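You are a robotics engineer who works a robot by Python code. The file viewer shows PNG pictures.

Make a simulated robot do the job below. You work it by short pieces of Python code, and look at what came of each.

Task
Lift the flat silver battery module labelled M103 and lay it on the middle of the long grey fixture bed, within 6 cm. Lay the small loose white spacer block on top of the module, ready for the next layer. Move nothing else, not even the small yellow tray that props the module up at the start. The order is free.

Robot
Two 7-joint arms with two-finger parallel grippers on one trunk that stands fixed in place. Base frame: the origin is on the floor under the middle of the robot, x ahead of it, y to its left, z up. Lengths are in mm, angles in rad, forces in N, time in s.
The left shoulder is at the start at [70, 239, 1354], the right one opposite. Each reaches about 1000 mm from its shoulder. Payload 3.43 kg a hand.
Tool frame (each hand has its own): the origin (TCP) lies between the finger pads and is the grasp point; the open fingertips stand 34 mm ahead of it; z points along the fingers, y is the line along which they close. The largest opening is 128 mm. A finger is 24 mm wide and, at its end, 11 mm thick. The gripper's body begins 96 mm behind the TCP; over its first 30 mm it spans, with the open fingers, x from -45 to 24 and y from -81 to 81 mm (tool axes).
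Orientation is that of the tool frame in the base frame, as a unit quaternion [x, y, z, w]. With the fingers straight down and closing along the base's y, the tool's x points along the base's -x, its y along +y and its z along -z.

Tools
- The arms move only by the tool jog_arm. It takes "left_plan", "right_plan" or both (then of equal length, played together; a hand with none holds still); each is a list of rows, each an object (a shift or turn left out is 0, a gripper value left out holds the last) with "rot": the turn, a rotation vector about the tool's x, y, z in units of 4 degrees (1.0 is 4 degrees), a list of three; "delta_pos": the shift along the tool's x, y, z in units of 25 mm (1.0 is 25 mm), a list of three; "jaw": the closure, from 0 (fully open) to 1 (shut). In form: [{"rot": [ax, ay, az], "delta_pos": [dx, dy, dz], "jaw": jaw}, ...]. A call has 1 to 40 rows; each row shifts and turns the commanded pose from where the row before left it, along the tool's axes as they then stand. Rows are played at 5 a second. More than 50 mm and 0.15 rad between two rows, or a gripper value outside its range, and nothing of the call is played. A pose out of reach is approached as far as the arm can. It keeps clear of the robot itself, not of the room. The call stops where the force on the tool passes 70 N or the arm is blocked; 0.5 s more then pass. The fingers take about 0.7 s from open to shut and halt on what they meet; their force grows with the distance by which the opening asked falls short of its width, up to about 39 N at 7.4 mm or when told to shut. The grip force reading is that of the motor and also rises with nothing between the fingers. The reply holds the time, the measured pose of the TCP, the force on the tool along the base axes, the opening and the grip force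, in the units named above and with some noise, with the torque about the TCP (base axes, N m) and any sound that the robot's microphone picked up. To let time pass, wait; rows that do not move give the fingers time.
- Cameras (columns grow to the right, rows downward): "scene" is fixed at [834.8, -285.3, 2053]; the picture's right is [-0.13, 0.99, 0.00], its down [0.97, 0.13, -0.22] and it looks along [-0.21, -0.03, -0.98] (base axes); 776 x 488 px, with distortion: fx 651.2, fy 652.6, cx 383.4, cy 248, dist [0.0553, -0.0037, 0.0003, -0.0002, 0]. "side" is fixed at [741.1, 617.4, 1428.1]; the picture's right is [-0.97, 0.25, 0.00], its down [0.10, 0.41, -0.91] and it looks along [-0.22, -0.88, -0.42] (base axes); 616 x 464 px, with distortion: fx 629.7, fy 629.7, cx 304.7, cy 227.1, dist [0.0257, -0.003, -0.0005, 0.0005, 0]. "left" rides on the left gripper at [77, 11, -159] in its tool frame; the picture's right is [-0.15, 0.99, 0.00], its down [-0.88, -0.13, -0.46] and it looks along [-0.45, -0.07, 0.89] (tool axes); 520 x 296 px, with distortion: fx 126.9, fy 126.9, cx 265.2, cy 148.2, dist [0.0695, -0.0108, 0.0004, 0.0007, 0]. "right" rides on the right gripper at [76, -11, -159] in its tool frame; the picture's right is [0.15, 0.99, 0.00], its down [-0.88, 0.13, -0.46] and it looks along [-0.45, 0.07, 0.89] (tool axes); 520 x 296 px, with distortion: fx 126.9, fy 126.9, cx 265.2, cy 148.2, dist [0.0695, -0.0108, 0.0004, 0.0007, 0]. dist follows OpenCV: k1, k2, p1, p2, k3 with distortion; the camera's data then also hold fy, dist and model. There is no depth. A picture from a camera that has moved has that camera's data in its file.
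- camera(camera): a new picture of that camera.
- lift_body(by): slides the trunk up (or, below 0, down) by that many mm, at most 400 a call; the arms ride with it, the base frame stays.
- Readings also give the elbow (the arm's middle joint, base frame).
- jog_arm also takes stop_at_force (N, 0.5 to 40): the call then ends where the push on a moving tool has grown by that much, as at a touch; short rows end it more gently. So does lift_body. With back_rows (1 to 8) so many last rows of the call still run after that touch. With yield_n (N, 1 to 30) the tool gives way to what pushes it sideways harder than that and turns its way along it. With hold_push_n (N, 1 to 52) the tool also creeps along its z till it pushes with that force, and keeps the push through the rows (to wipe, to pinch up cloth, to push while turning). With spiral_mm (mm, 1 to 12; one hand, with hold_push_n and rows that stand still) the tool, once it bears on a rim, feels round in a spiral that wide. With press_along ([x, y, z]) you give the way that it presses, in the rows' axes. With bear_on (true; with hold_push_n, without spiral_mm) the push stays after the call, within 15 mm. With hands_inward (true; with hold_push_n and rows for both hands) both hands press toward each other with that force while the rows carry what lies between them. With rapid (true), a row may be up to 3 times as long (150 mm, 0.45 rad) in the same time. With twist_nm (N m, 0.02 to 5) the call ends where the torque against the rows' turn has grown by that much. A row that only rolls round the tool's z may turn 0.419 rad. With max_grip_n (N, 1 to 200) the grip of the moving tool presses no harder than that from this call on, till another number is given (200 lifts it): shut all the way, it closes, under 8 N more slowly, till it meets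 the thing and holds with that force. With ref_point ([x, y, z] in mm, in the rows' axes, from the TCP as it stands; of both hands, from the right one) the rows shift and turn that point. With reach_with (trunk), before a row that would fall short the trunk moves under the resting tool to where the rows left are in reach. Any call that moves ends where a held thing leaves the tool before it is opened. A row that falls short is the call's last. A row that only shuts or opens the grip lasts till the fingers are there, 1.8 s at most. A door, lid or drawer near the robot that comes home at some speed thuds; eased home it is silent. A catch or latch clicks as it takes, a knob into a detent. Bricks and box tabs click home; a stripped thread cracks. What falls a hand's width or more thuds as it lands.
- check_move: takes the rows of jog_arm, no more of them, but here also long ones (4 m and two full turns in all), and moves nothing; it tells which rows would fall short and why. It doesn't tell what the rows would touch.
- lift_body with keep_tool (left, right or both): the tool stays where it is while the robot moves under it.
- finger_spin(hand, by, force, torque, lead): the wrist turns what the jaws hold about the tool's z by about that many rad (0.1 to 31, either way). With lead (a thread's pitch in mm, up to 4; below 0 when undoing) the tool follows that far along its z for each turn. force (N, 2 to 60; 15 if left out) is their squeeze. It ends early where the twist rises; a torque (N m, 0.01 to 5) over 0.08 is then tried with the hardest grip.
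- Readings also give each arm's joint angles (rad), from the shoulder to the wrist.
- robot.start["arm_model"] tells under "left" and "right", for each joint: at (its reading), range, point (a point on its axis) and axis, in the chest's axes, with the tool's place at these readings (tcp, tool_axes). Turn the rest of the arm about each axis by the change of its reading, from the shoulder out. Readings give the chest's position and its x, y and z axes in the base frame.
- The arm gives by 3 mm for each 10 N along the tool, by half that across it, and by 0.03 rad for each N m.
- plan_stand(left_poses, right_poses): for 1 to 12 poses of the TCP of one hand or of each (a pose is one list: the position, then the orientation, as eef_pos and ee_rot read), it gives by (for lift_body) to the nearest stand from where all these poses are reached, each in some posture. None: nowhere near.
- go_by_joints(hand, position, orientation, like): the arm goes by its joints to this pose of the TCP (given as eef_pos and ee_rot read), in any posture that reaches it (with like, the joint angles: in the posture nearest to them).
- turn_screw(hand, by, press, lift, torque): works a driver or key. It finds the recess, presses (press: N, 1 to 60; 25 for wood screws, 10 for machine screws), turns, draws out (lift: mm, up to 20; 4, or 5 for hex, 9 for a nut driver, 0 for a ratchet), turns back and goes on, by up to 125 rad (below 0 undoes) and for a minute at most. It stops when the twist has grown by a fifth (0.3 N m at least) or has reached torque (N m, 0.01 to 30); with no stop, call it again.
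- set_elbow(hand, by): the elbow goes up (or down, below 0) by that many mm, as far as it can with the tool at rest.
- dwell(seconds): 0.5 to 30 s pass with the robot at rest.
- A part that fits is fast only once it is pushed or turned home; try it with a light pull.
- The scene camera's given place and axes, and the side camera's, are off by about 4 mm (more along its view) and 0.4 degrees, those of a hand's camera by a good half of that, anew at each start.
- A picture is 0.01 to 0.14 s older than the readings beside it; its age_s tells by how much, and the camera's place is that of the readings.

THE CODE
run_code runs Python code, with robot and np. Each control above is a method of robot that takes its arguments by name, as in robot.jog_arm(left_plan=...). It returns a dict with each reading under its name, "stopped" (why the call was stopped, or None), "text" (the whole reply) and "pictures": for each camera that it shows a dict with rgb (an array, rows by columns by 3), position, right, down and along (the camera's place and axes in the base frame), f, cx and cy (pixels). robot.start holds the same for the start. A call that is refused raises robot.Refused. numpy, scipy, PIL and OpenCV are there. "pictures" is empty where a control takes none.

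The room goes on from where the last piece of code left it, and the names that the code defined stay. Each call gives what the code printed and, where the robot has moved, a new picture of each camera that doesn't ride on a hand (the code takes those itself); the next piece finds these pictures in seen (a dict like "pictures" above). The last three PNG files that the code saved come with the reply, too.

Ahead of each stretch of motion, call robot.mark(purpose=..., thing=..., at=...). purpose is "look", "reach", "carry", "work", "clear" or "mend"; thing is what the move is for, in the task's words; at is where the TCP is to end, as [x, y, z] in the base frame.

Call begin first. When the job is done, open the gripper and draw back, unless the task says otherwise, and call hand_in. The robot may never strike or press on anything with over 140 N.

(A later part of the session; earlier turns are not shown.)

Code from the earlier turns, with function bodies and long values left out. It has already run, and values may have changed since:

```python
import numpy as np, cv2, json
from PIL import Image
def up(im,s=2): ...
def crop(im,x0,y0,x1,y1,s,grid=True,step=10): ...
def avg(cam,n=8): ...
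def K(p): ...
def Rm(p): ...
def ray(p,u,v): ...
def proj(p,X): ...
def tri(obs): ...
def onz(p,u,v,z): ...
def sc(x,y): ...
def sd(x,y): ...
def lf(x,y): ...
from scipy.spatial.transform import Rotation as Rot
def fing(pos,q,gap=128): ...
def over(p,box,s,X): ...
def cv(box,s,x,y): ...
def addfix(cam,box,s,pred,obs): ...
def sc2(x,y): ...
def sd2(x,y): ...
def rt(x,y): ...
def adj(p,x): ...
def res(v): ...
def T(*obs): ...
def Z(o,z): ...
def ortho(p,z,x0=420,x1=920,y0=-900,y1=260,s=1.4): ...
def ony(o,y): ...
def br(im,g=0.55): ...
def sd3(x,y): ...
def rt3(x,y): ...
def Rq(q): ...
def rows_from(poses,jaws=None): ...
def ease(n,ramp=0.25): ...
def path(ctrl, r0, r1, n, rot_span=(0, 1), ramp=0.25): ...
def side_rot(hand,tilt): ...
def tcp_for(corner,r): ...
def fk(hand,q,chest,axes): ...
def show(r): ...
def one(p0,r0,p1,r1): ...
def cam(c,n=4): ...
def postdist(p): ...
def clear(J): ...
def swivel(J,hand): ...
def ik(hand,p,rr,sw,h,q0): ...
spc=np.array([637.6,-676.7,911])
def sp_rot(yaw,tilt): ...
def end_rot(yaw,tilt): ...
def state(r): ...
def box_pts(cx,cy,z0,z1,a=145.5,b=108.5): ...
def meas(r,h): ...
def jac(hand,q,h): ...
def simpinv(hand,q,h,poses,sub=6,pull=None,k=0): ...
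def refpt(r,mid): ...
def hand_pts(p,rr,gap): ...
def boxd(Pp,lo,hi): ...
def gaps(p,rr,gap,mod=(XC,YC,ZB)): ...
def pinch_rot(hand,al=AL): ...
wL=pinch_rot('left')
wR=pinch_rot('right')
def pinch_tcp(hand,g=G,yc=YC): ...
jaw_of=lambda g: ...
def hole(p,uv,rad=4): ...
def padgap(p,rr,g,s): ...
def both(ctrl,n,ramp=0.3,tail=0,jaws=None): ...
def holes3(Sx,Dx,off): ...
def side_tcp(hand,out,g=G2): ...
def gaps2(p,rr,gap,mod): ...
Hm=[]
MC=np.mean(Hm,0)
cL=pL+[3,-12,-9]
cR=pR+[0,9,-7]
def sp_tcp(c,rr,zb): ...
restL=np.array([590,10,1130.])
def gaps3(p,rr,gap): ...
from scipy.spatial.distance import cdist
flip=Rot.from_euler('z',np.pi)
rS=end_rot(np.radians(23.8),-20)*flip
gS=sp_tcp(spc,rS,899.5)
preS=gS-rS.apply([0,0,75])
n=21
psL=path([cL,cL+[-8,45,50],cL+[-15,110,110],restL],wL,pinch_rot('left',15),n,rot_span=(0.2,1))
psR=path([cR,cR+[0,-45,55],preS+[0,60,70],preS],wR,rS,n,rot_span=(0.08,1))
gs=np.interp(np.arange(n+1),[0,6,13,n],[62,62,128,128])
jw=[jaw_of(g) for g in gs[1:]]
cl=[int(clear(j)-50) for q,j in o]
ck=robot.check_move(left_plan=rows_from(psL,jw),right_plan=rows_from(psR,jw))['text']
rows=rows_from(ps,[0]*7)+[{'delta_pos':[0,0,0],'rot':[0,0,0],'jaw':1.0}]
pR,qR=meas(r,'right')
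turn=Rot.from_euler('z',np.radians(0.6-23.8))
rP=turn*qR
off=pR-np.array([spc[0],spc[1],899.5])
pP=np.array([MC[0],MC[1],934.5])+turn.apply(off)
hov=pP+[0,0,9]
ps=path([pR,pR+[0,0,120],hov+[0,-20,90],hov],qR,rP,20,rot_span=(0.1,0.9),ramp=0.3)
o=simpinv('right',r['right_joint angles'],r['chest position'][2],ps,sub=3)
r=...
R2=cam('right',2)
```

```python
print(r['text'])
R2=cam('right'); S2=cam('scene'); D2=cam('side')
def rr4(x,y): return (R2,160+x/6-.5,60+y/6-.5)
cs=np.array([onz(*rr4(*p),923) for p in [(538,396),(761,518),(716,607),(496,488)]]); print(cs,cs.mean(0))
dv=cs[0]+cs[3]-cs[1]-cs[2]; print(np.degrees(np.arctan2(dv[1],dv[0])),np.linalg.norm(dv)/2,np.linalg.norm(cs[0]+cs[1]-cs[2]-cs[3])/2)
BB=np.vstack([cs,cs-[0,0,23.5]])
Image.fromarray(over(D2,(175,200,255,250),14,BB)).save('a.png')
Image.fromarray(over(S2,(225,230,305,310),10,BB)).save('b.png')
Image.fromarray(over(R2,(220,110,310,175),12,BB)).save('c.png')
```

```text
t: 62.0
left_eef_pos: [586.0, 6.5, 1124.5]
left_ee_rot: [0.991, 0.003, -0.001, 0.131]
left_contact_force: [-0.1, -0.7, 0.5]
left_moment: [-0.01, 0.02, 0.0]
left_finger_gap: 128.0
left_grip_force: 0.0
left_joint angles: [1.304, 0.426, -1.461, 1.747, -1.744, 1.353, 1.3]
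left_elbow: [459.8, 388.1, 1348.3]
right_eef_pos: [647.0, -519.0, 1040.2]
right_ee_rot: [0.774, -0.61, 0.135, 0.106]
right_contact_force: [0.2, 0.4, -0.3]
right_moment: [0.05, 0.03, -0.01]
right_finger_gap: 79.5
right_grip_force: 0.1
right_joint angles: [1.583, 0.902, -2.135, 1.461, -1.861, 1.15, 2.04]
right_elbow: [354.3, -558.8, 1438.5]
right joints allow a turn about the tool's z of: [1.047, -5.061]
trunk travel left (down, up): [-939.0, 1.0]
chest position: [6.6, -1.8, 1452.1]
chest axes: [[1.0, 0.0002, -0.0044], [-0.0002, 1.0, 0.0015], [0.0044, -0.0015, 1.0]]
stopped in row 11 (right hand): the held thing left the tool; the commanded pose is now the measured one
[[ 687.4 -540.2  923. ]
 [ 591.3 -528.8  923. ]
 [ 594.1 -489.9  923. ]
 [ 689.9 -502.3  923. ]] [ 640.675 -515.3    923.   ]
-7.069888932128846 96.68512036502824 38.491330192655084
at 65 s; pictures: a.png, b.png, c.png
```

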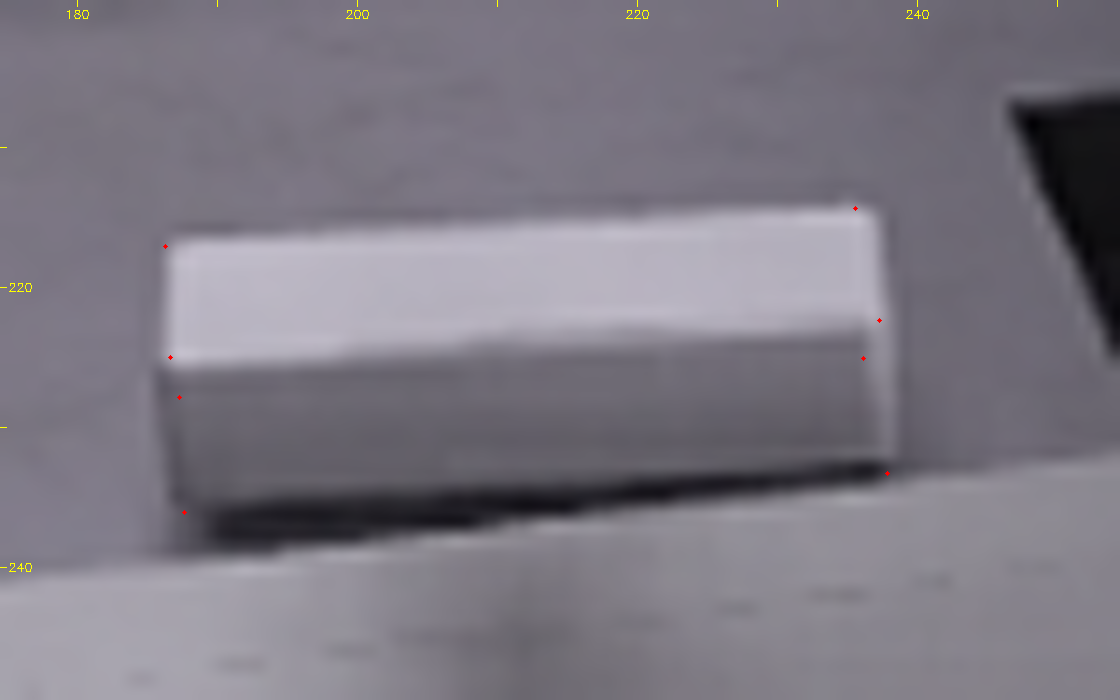

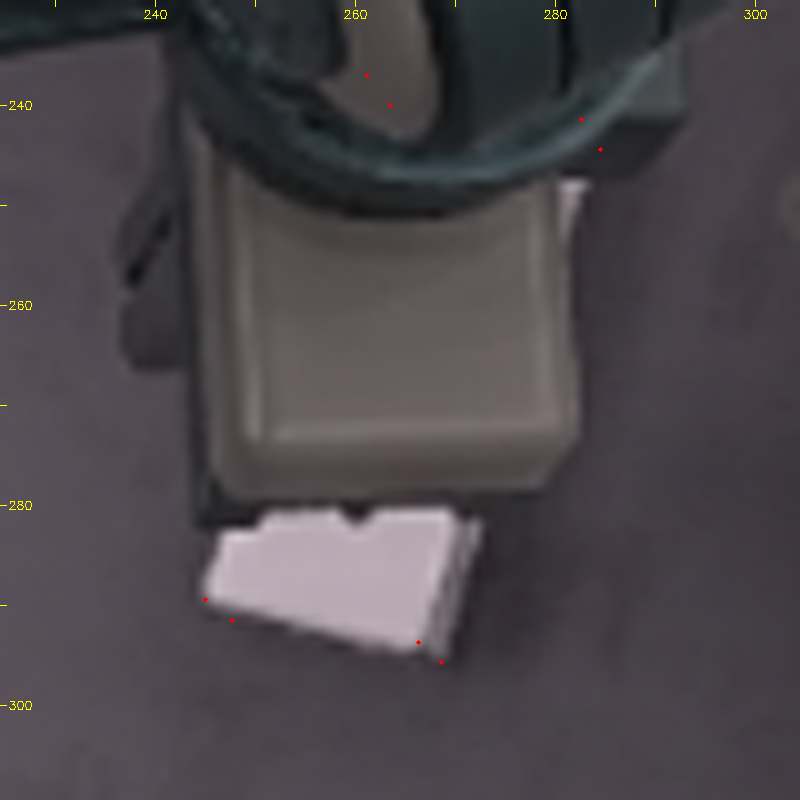

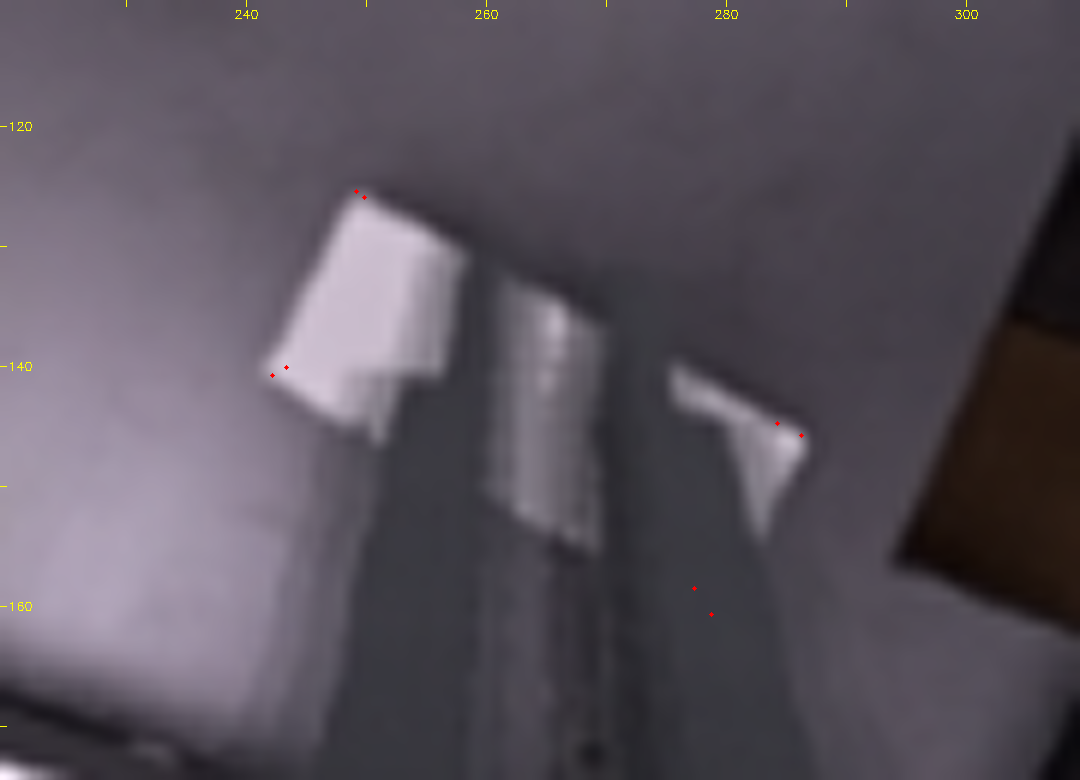

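```python
sp2=np.array([640.2,-515.3]); yaw2=np.radians(-7)
rV=Rot.from_euler('z',yaw2)*pinch_rot('right',0)
g2=np.array([sp2[0],sp2[1],899.5+4+34])
pR,qR=meas(r,'right')
n=17
ps=path([pR,g2+[0,0,90],g2+[0,0,50],g2],qR,rV,n,rot_span=(0,0.68),ramp=0.45) if False else None
# turn while sinking slowly, then straight down
e=ease(n,0.3); tt=np.arange(n+1)/n
fr=np.r_[ease(13,0.25),np.ones(n-13)]
fz=tt**2.2; fz=np.interp(e,[0,0.8,1],[0,0.62,1])
w=(qR.inv()*rV).as_rotvec()
ps=[(np.r_[pR[:2]+(g2[:2]-pR[:2])*fr[i],pR[2]+(g2[2]-pR[2])*e[i]**1.9],qR*Rot.from_rotvec(w*fr[i])) for i in range(n+1)]
gs=np.interp(np.arange(n+1),[0,5,n],[0,84,84]); jw=[jaw_of(g) for g in gs[1:]]
def spgap(p,rr,g):
    Pp=hand_pts(p,rr,g); loc=Rot.from_euler('z',-yaw2).apply(Pp-[sp2[0],sp2[1],0]); return round(boxd(loc,[-50,-21,899],[50,21,924]))
print([(int(ps[i][0][2]),spgap(*ps[i],gs[i]),gaps3(*ps[i],gs[i])) for i in range(n+1)])
o=simpinv('right',r['right_joint angles'],r['chest position'][2],ps,sub=3); cl=[int(clear(j)-50) for q,j in o]; print(cl,[int(swivel(j,'right')) for q,j in o],o[-1][0].round(2))
rows=rows_from(ps,jw)+[{'delta_pos':[0,0,0],'rot':[0,0,0],'jaw':1.0}]
print(np.degrees(np.linalg.norm(w)))
```

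```text
[(1040, 80, (117, 105)), (1040, 80, (115, 105)), (1039, 79, (111, 104)), (1038, 78, (104, 102)), (1036, 75, (96, 100)), (1033, 72, (86, 96)), (1028, 68, (79, 91)), (1023, 63, (72, 86)), (1016, 58, (64, 79)), (1008, 52, (57, 72)), (999, 44, (51, 64)), (989, 37, (45, 55)), (978, 29, (41, 45)), (967, 23, (39, 34)), (955, 21, (39, 22)), (946, 21, (38, 13)), (939, 21, (35, 6)), (937, 21, (35, 4))]
[98, 99, 99, 98, 97, 95, 92, 89, 85, 79, 73, 67, 62, 57, 53, 50, 49] [26, 26, 26, 26, 26, 26, 26, 26, 26, 27, 27, 27, 28, 28, 29, 29, 29] [ 1.34  0.86 -2.03  1.11 -1.41  0.94  0.35]
71.89833685584486
at 65 s; pictures: none, as the robot has not moved
```

```python
robot.mark(purpose='mend',thing='white spacer block',at=[float(a) for a in g2])
r=robot.jog_arm(right_plan=rows,max_grip_n=200); print(r['text']); state(r)
R2=cam('right',2)
Image.fromarray(crop(R2['rgb'],160,60,370,200,6)).save('a.png')
```

```text
t: 69.8
left_eef_pos: [586.5, 6.7, 1124.0]
left_ee_rot: [0.991, 0.003, -0.001, 0.131]
left_contact_force: [-0.4, -0.2, -0.4]
left_moment: [0.01, 0.0, -0.01]
left_finger_gap: 128.0
left_grip_force: 0.1
left_joint angles: [1.304, 0.426, -1.461, 1.745, -1.744, 1.353, 1.299]
left_elbow: [459.8, 388.1, 1348.3]
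right_eef_pos: [640.4, -518.4, 935.8]
right_ee_rot: [0.998, -0.059, -0.001, 0.002]
right_contact_force: [0.3, 0.6, 0.1]
right_moment: [-0.04, -0.03, 0.0]
right_finger_gap: 39.3
right_grip_force: 38.4
right_joint angles: [1.33, 0.866, -2.004, 1.103, -1.426, 0.948, 0.344]
right_elbow: [358.5, -548.0, 1368.0]
right joints allow a turn about the tool's z of: [2.793, -3.316]
trunk travel left (down, up): [-932.0, 7.0]
chest position: [6.8, -1.8, 1452.3]
chest axes: [[1.0, 0.0001, -0.0046], [0.0, 1.0, 0.0014], [0.0046, -0.0014, 1.0]]
post clearance 45 swivel 28
at 70 s; pictures: scene, side, a.png
```

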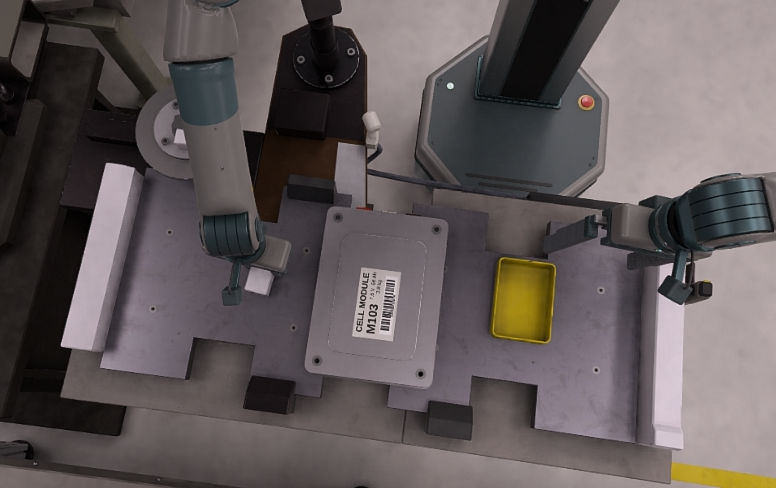

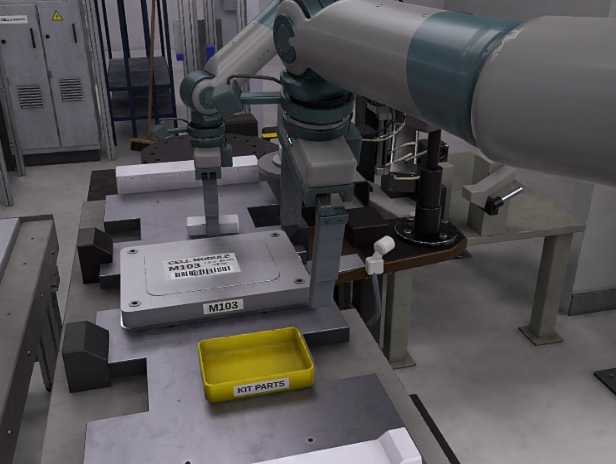

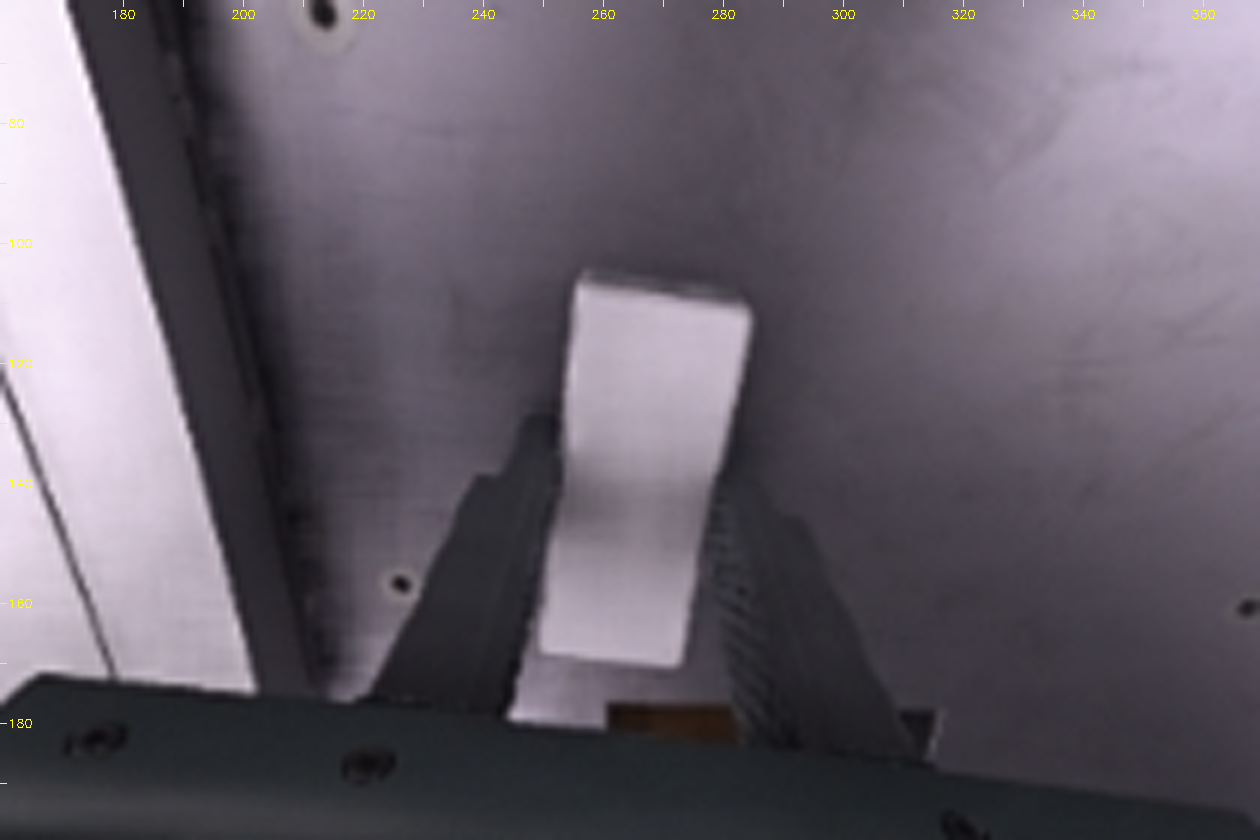

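```python
pR,qR=meas(r,'right')
rP=Rot.from_euler('z',np.radians(0.6))*pinch_rot('right',0)
pP=np.array([MC[0],MC[1],pR[2]+35]); hov=pP+[0,0,8]
ps=path([pR,pR+[0,0,72],pR+[3,20,72],hov+[0,-30,14],hov+[0,0,18],hov],qR,rP,19,rot_span=(0.15,0.9),ramp=0.35)
print([(int(p[1]),int(p[2]-pR[2]+899.5),gaps3(p,q,39)[0]) for p,q in ps])
assert min(gaps3(p,q,39)[0] for p,q in ps[:-4])>=12
robot.mark(purpose='carry',thing='white spacer block',at=[float(a) for a in pP])
r=robot.jog_arm(right_plan=rows_from(ps)); print(r['stopped'],r['right_eef_pos'],r['right_finger_gap'],r['right_contact_force'],hov); state(r)
if r['stopped'] is None and 36<r['right_finger_gap']<43:
    p1,q1=meas(r,'right')
    ps2=path([p1,[p1[0],p1[1],pP[2]-2]],rP,rP,5,ramp=0.05)
    r=robot.jog_arm(right_plan=rows_from(ps2),stop_at_force=3); print(r['text'])
print(pP)
R2=cam('right',2); D2=cam('side',2)
Image.fromarray(crop(R2['rgb'],160,60,370,200,6)).save('a.png')
Image.fromarray(crop(D2['rgb'],110,190,330,340,5)).save('b.png')
```

```text
[(-518, 899, 59), (-518, 901, 60), (-518, 907, 61), (-517, 917, 63), (-514, 930, 61), (-506, 944, 55), (-492, 953, 45), (-475, 958, 34), (-457, 960, 29), (-440, 961, 29), (-422, 962, 29), (-404, 961, 29), (-386, 960, 28), (-368, 959, 27), (-351, 957, 25), (-336, 955, 23), (-323, 953, 21), (-314, 949, 17), (-310, 944, 12), (-310, 942, 10)]
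None [663.7, -309.6, 978.9] 39.3 [0.6, 0.1, -1.2] [ 664.425 -310.325  978.8  ]
post clearance 84 swivel 24
t: 75.5
left_eef_pos: [586.5, 6.7, 1123.9]
left_ee_rot: [0.991, 0.003, -0.001, 0.132]
left_contact_force: [0.0, -1.1, 0.2]
left_moment: [-0.01, 0.02, 0.01]
left_finger_gap: 128.0
left_grip_force: 0.1
left_joint angles: [1.307, 0.426, -1.459, 1.747, -1.74, 1.356, 1.302]
left_elbow: [457.9, 386.7, 1346.6]
right_eef_pos: [663.7, -308.9, 971.9]
right_ee_rot: [1.0, 0.006, 0.0, 0.001]
right_contact_force: [0.1, 0.5, 0.5]
right_moment: [-0.03, 0.16, -0.01]
right_finger_gap: 39.3
right_grip_force: 39.4
right_joint angles: [1.449, 0.648, -2.054, 1.363, -1.56, 1.004, 0.728]
right_elbow: [424.1, -475.7, 1389.2]
right joints allow a turn about the tool's z of: [2.269, -3.665]
trunk travel left (down, up): [-932.0, 7.0]
chest position: [6.2, -0.7, 1448.2]
chest axes: [[1.0, 0.0, -0.0048], [0.0, 1.0, 0.0008], [0.0048, -0.0008, 1.0]]
[ 664.425 -310.325  970.8  ]
at 75 s; pictures: scene, side, a.png, b.png
```

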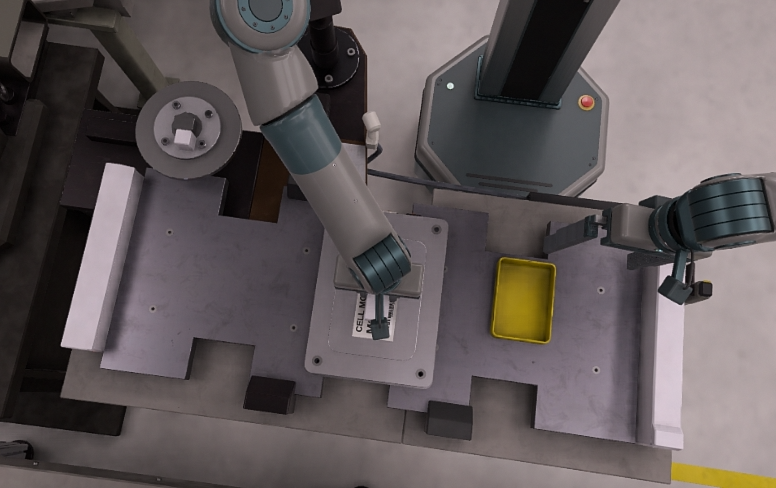

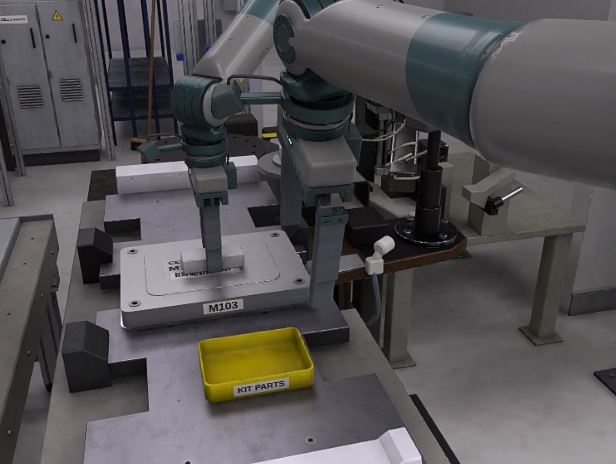

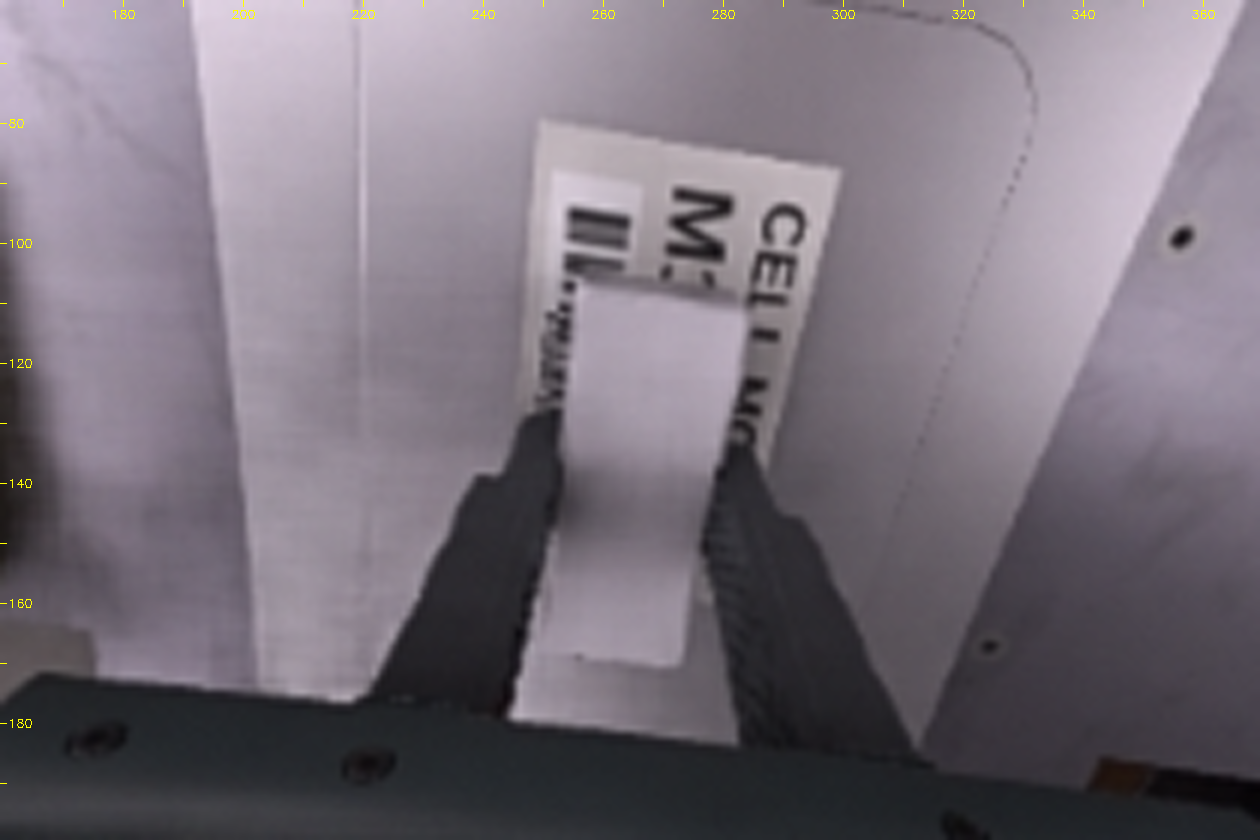

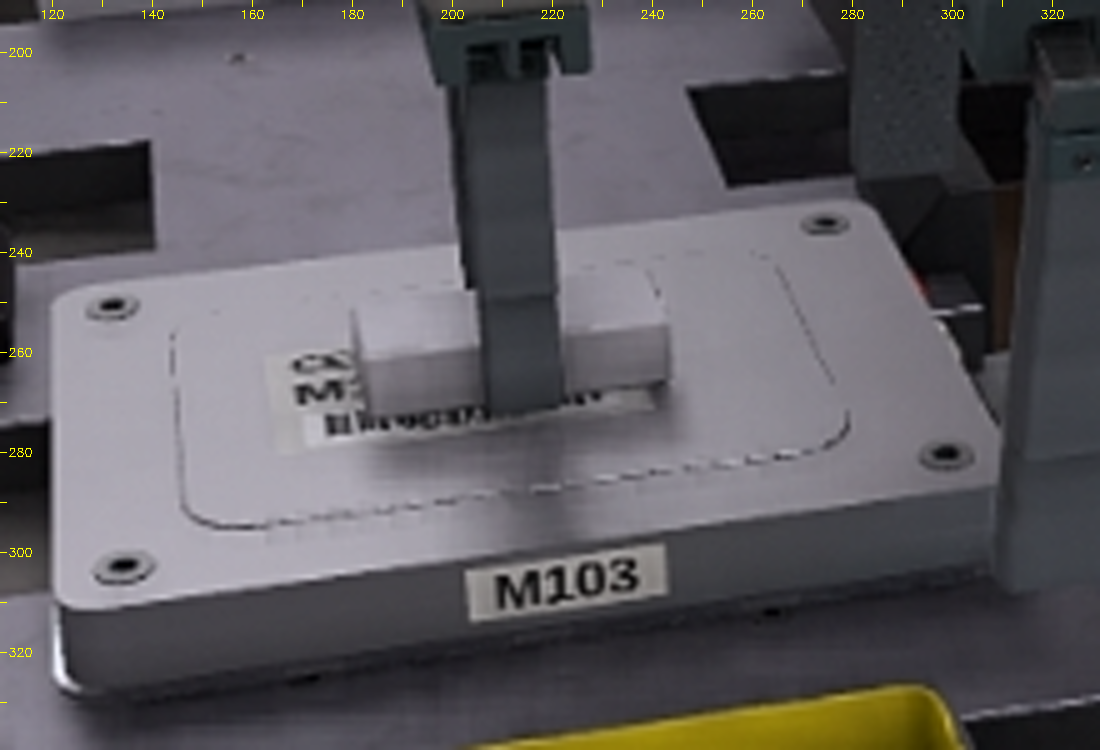

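```python
pR,qR=meas(r,'right')
restR=np.array([585,-330,1140.])
ps=path([pR,pR+[0,0,110],restR],rP,rP,11,ramp=0.35)
o=simpinv('right',r['right_joint angles'],r['chest position'][2],ps,sub=3); print([int(clear(j)-50) for q,j in o])
robot.mark(purpose='clear',thing='white spacer block',at=[float(a) for a in restR])
rows=[{'delta_pos':[0,0,0],'rot':[0,0,0],'jaw':jaw_of(70)}]+rows_from(ps,[jaw_of(g) for g in [80,95,110]+[128]*8])
r=robot.jog_arm(right_plan=rows); print(r['text']); state(r)
R2=cam('right'); D2=cam('side'); S2=cam('scene')
Hf=[]
for X in Hm:
    t=tri([(S2,*hole(S2,proj(S2,X)[0])),(D2,*hole(D2,proj(D2,X)[0],3))]); print(t); Hf.append(t[0])
print(np.mean(Hf,0))
SB=box_pts(663.7,-309,934.5,958.5,49,20)
Image.fromarray(over(D2,(110,190,350,420),5,SB)).save('a.png')
Image.fromarray(ortho(S2,932)).save('b.png')
Image.fromarray(up(R2['rgb'])).save('c.png')
```

```text
[83, 87, 92, 99, 105, 110, 116, 121, 124, 127, 127]
t: 78.7
left_eef_pos: [585.7, 7.9, 1123.4]
left_ee_rot: [0.991, 0.003, -0.001, 0.131]
left_contact_force: [-0.6, 0.7, -0.3]
left_moment: [0.03, -0.04, 0.0]
left_finger_gap: 128.0
left_grip_force: 0.1
left_joint angles: [1.295, 0.424, -1.466, 1.738, -1.751, 1.346, 1.295]
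left_elbow: [458.2, 386.6, 1349.6]
right_eef_pos: [585.4, -331.2, 1137.7]
right_ee_rot: [1.0, 0.006, 0.0, -0.001]
right_contact_force: [-0.3, 0.2, -0.6]
right_moment: [-0.02, -0.03, -0.02]
right_finger_gap: 128.0
right_grip_force: 0.1
right_joint angles: [1.738, 0.902, -2.039, 1.829, -1.557, 1.216, 0.89]
right_elbow: [357.4, -557.0, 1494.7]
right joints allow a turn about the tool's z of: [2.094, -3.84]
trunk travel left (down, up): [-932.0, 7.0]
chest position: [7.1, -1.0, 1457.3]
chest axes: [[1.0, 0.0, -0.0045], [0.0, 1.0, 0.0009], [0.0045, -0.0009, 1.0]]
post clearance 131 swivel 18
(array([ 539.2, -399.5,  931.9]), [0.1, 0.1])
(array([ 791.2, -397. ,  932.3]), [0.1, 0.1])
(array([ 789.8, -221.1,  932.6]), [0.1, 0.1])
(array([ 537.7, -223.4,  933.4]), [0.2, 0.2])
[ 664.475 -310.25   932.55 ]
at 79 s; pictures: scene, side, a.png, b.png, c.png
```

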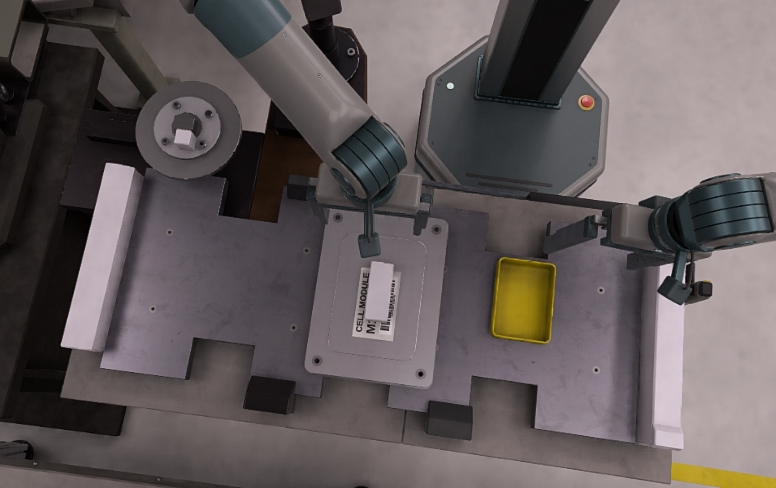

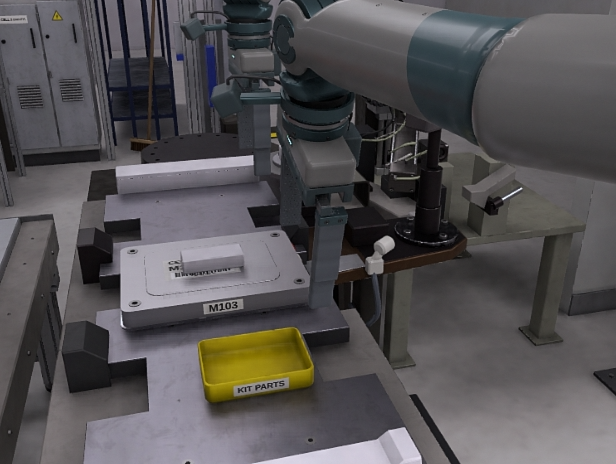

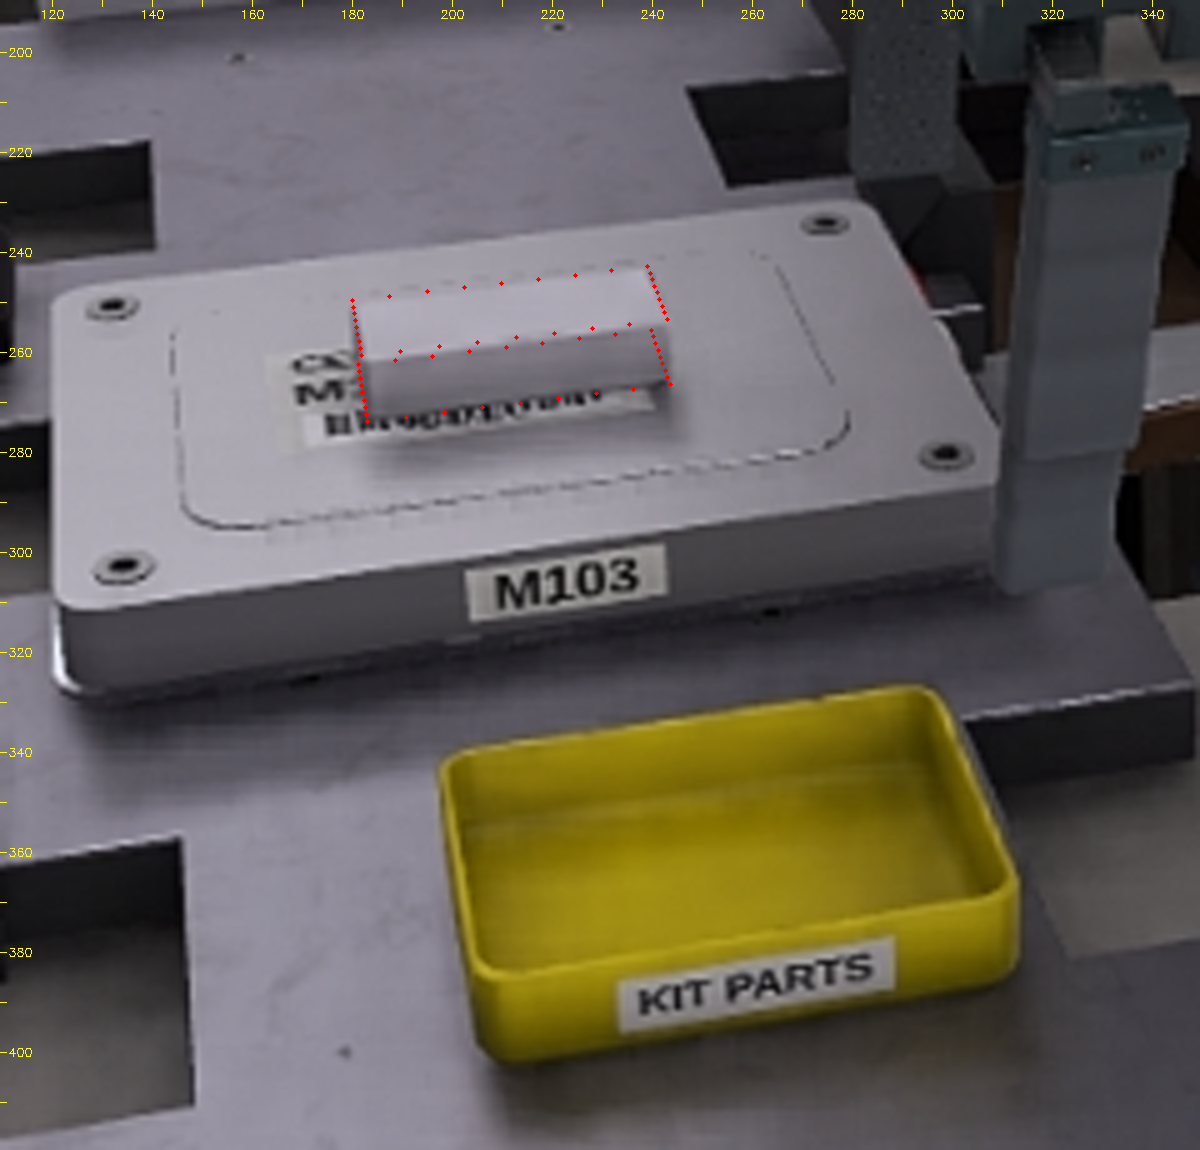

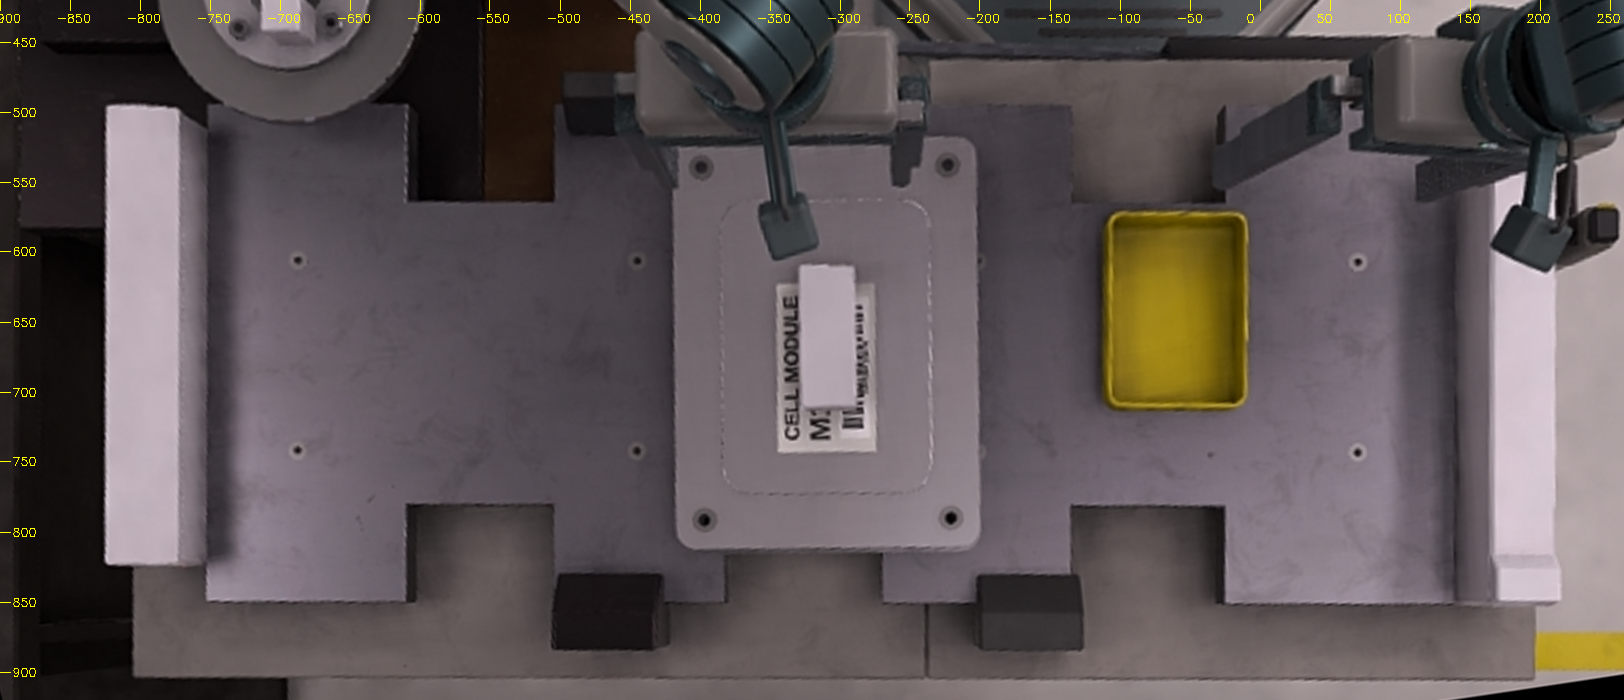

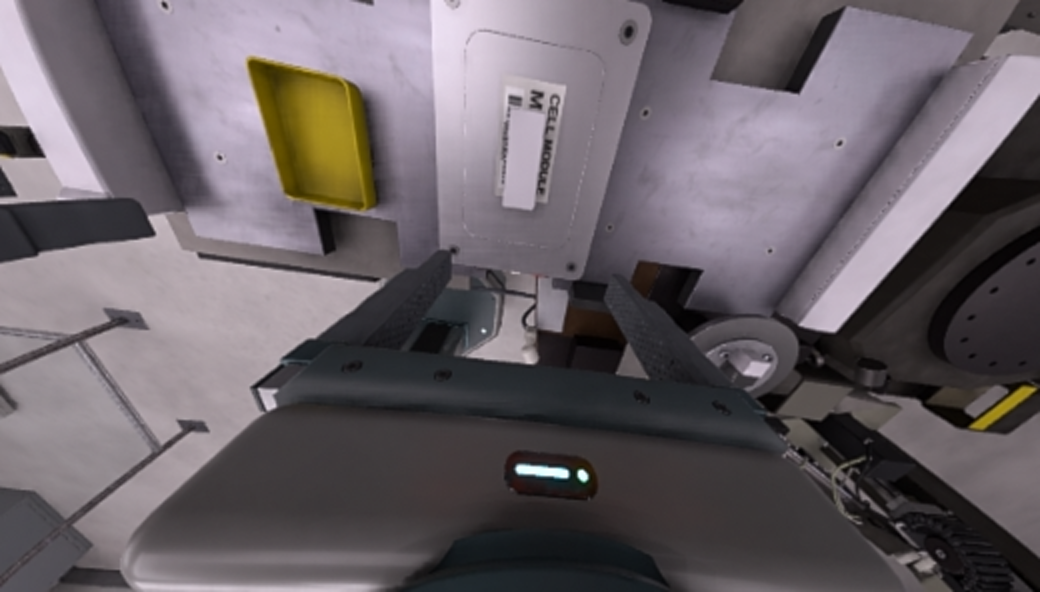

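Request:
hand_in()

```text
Handed in.
```

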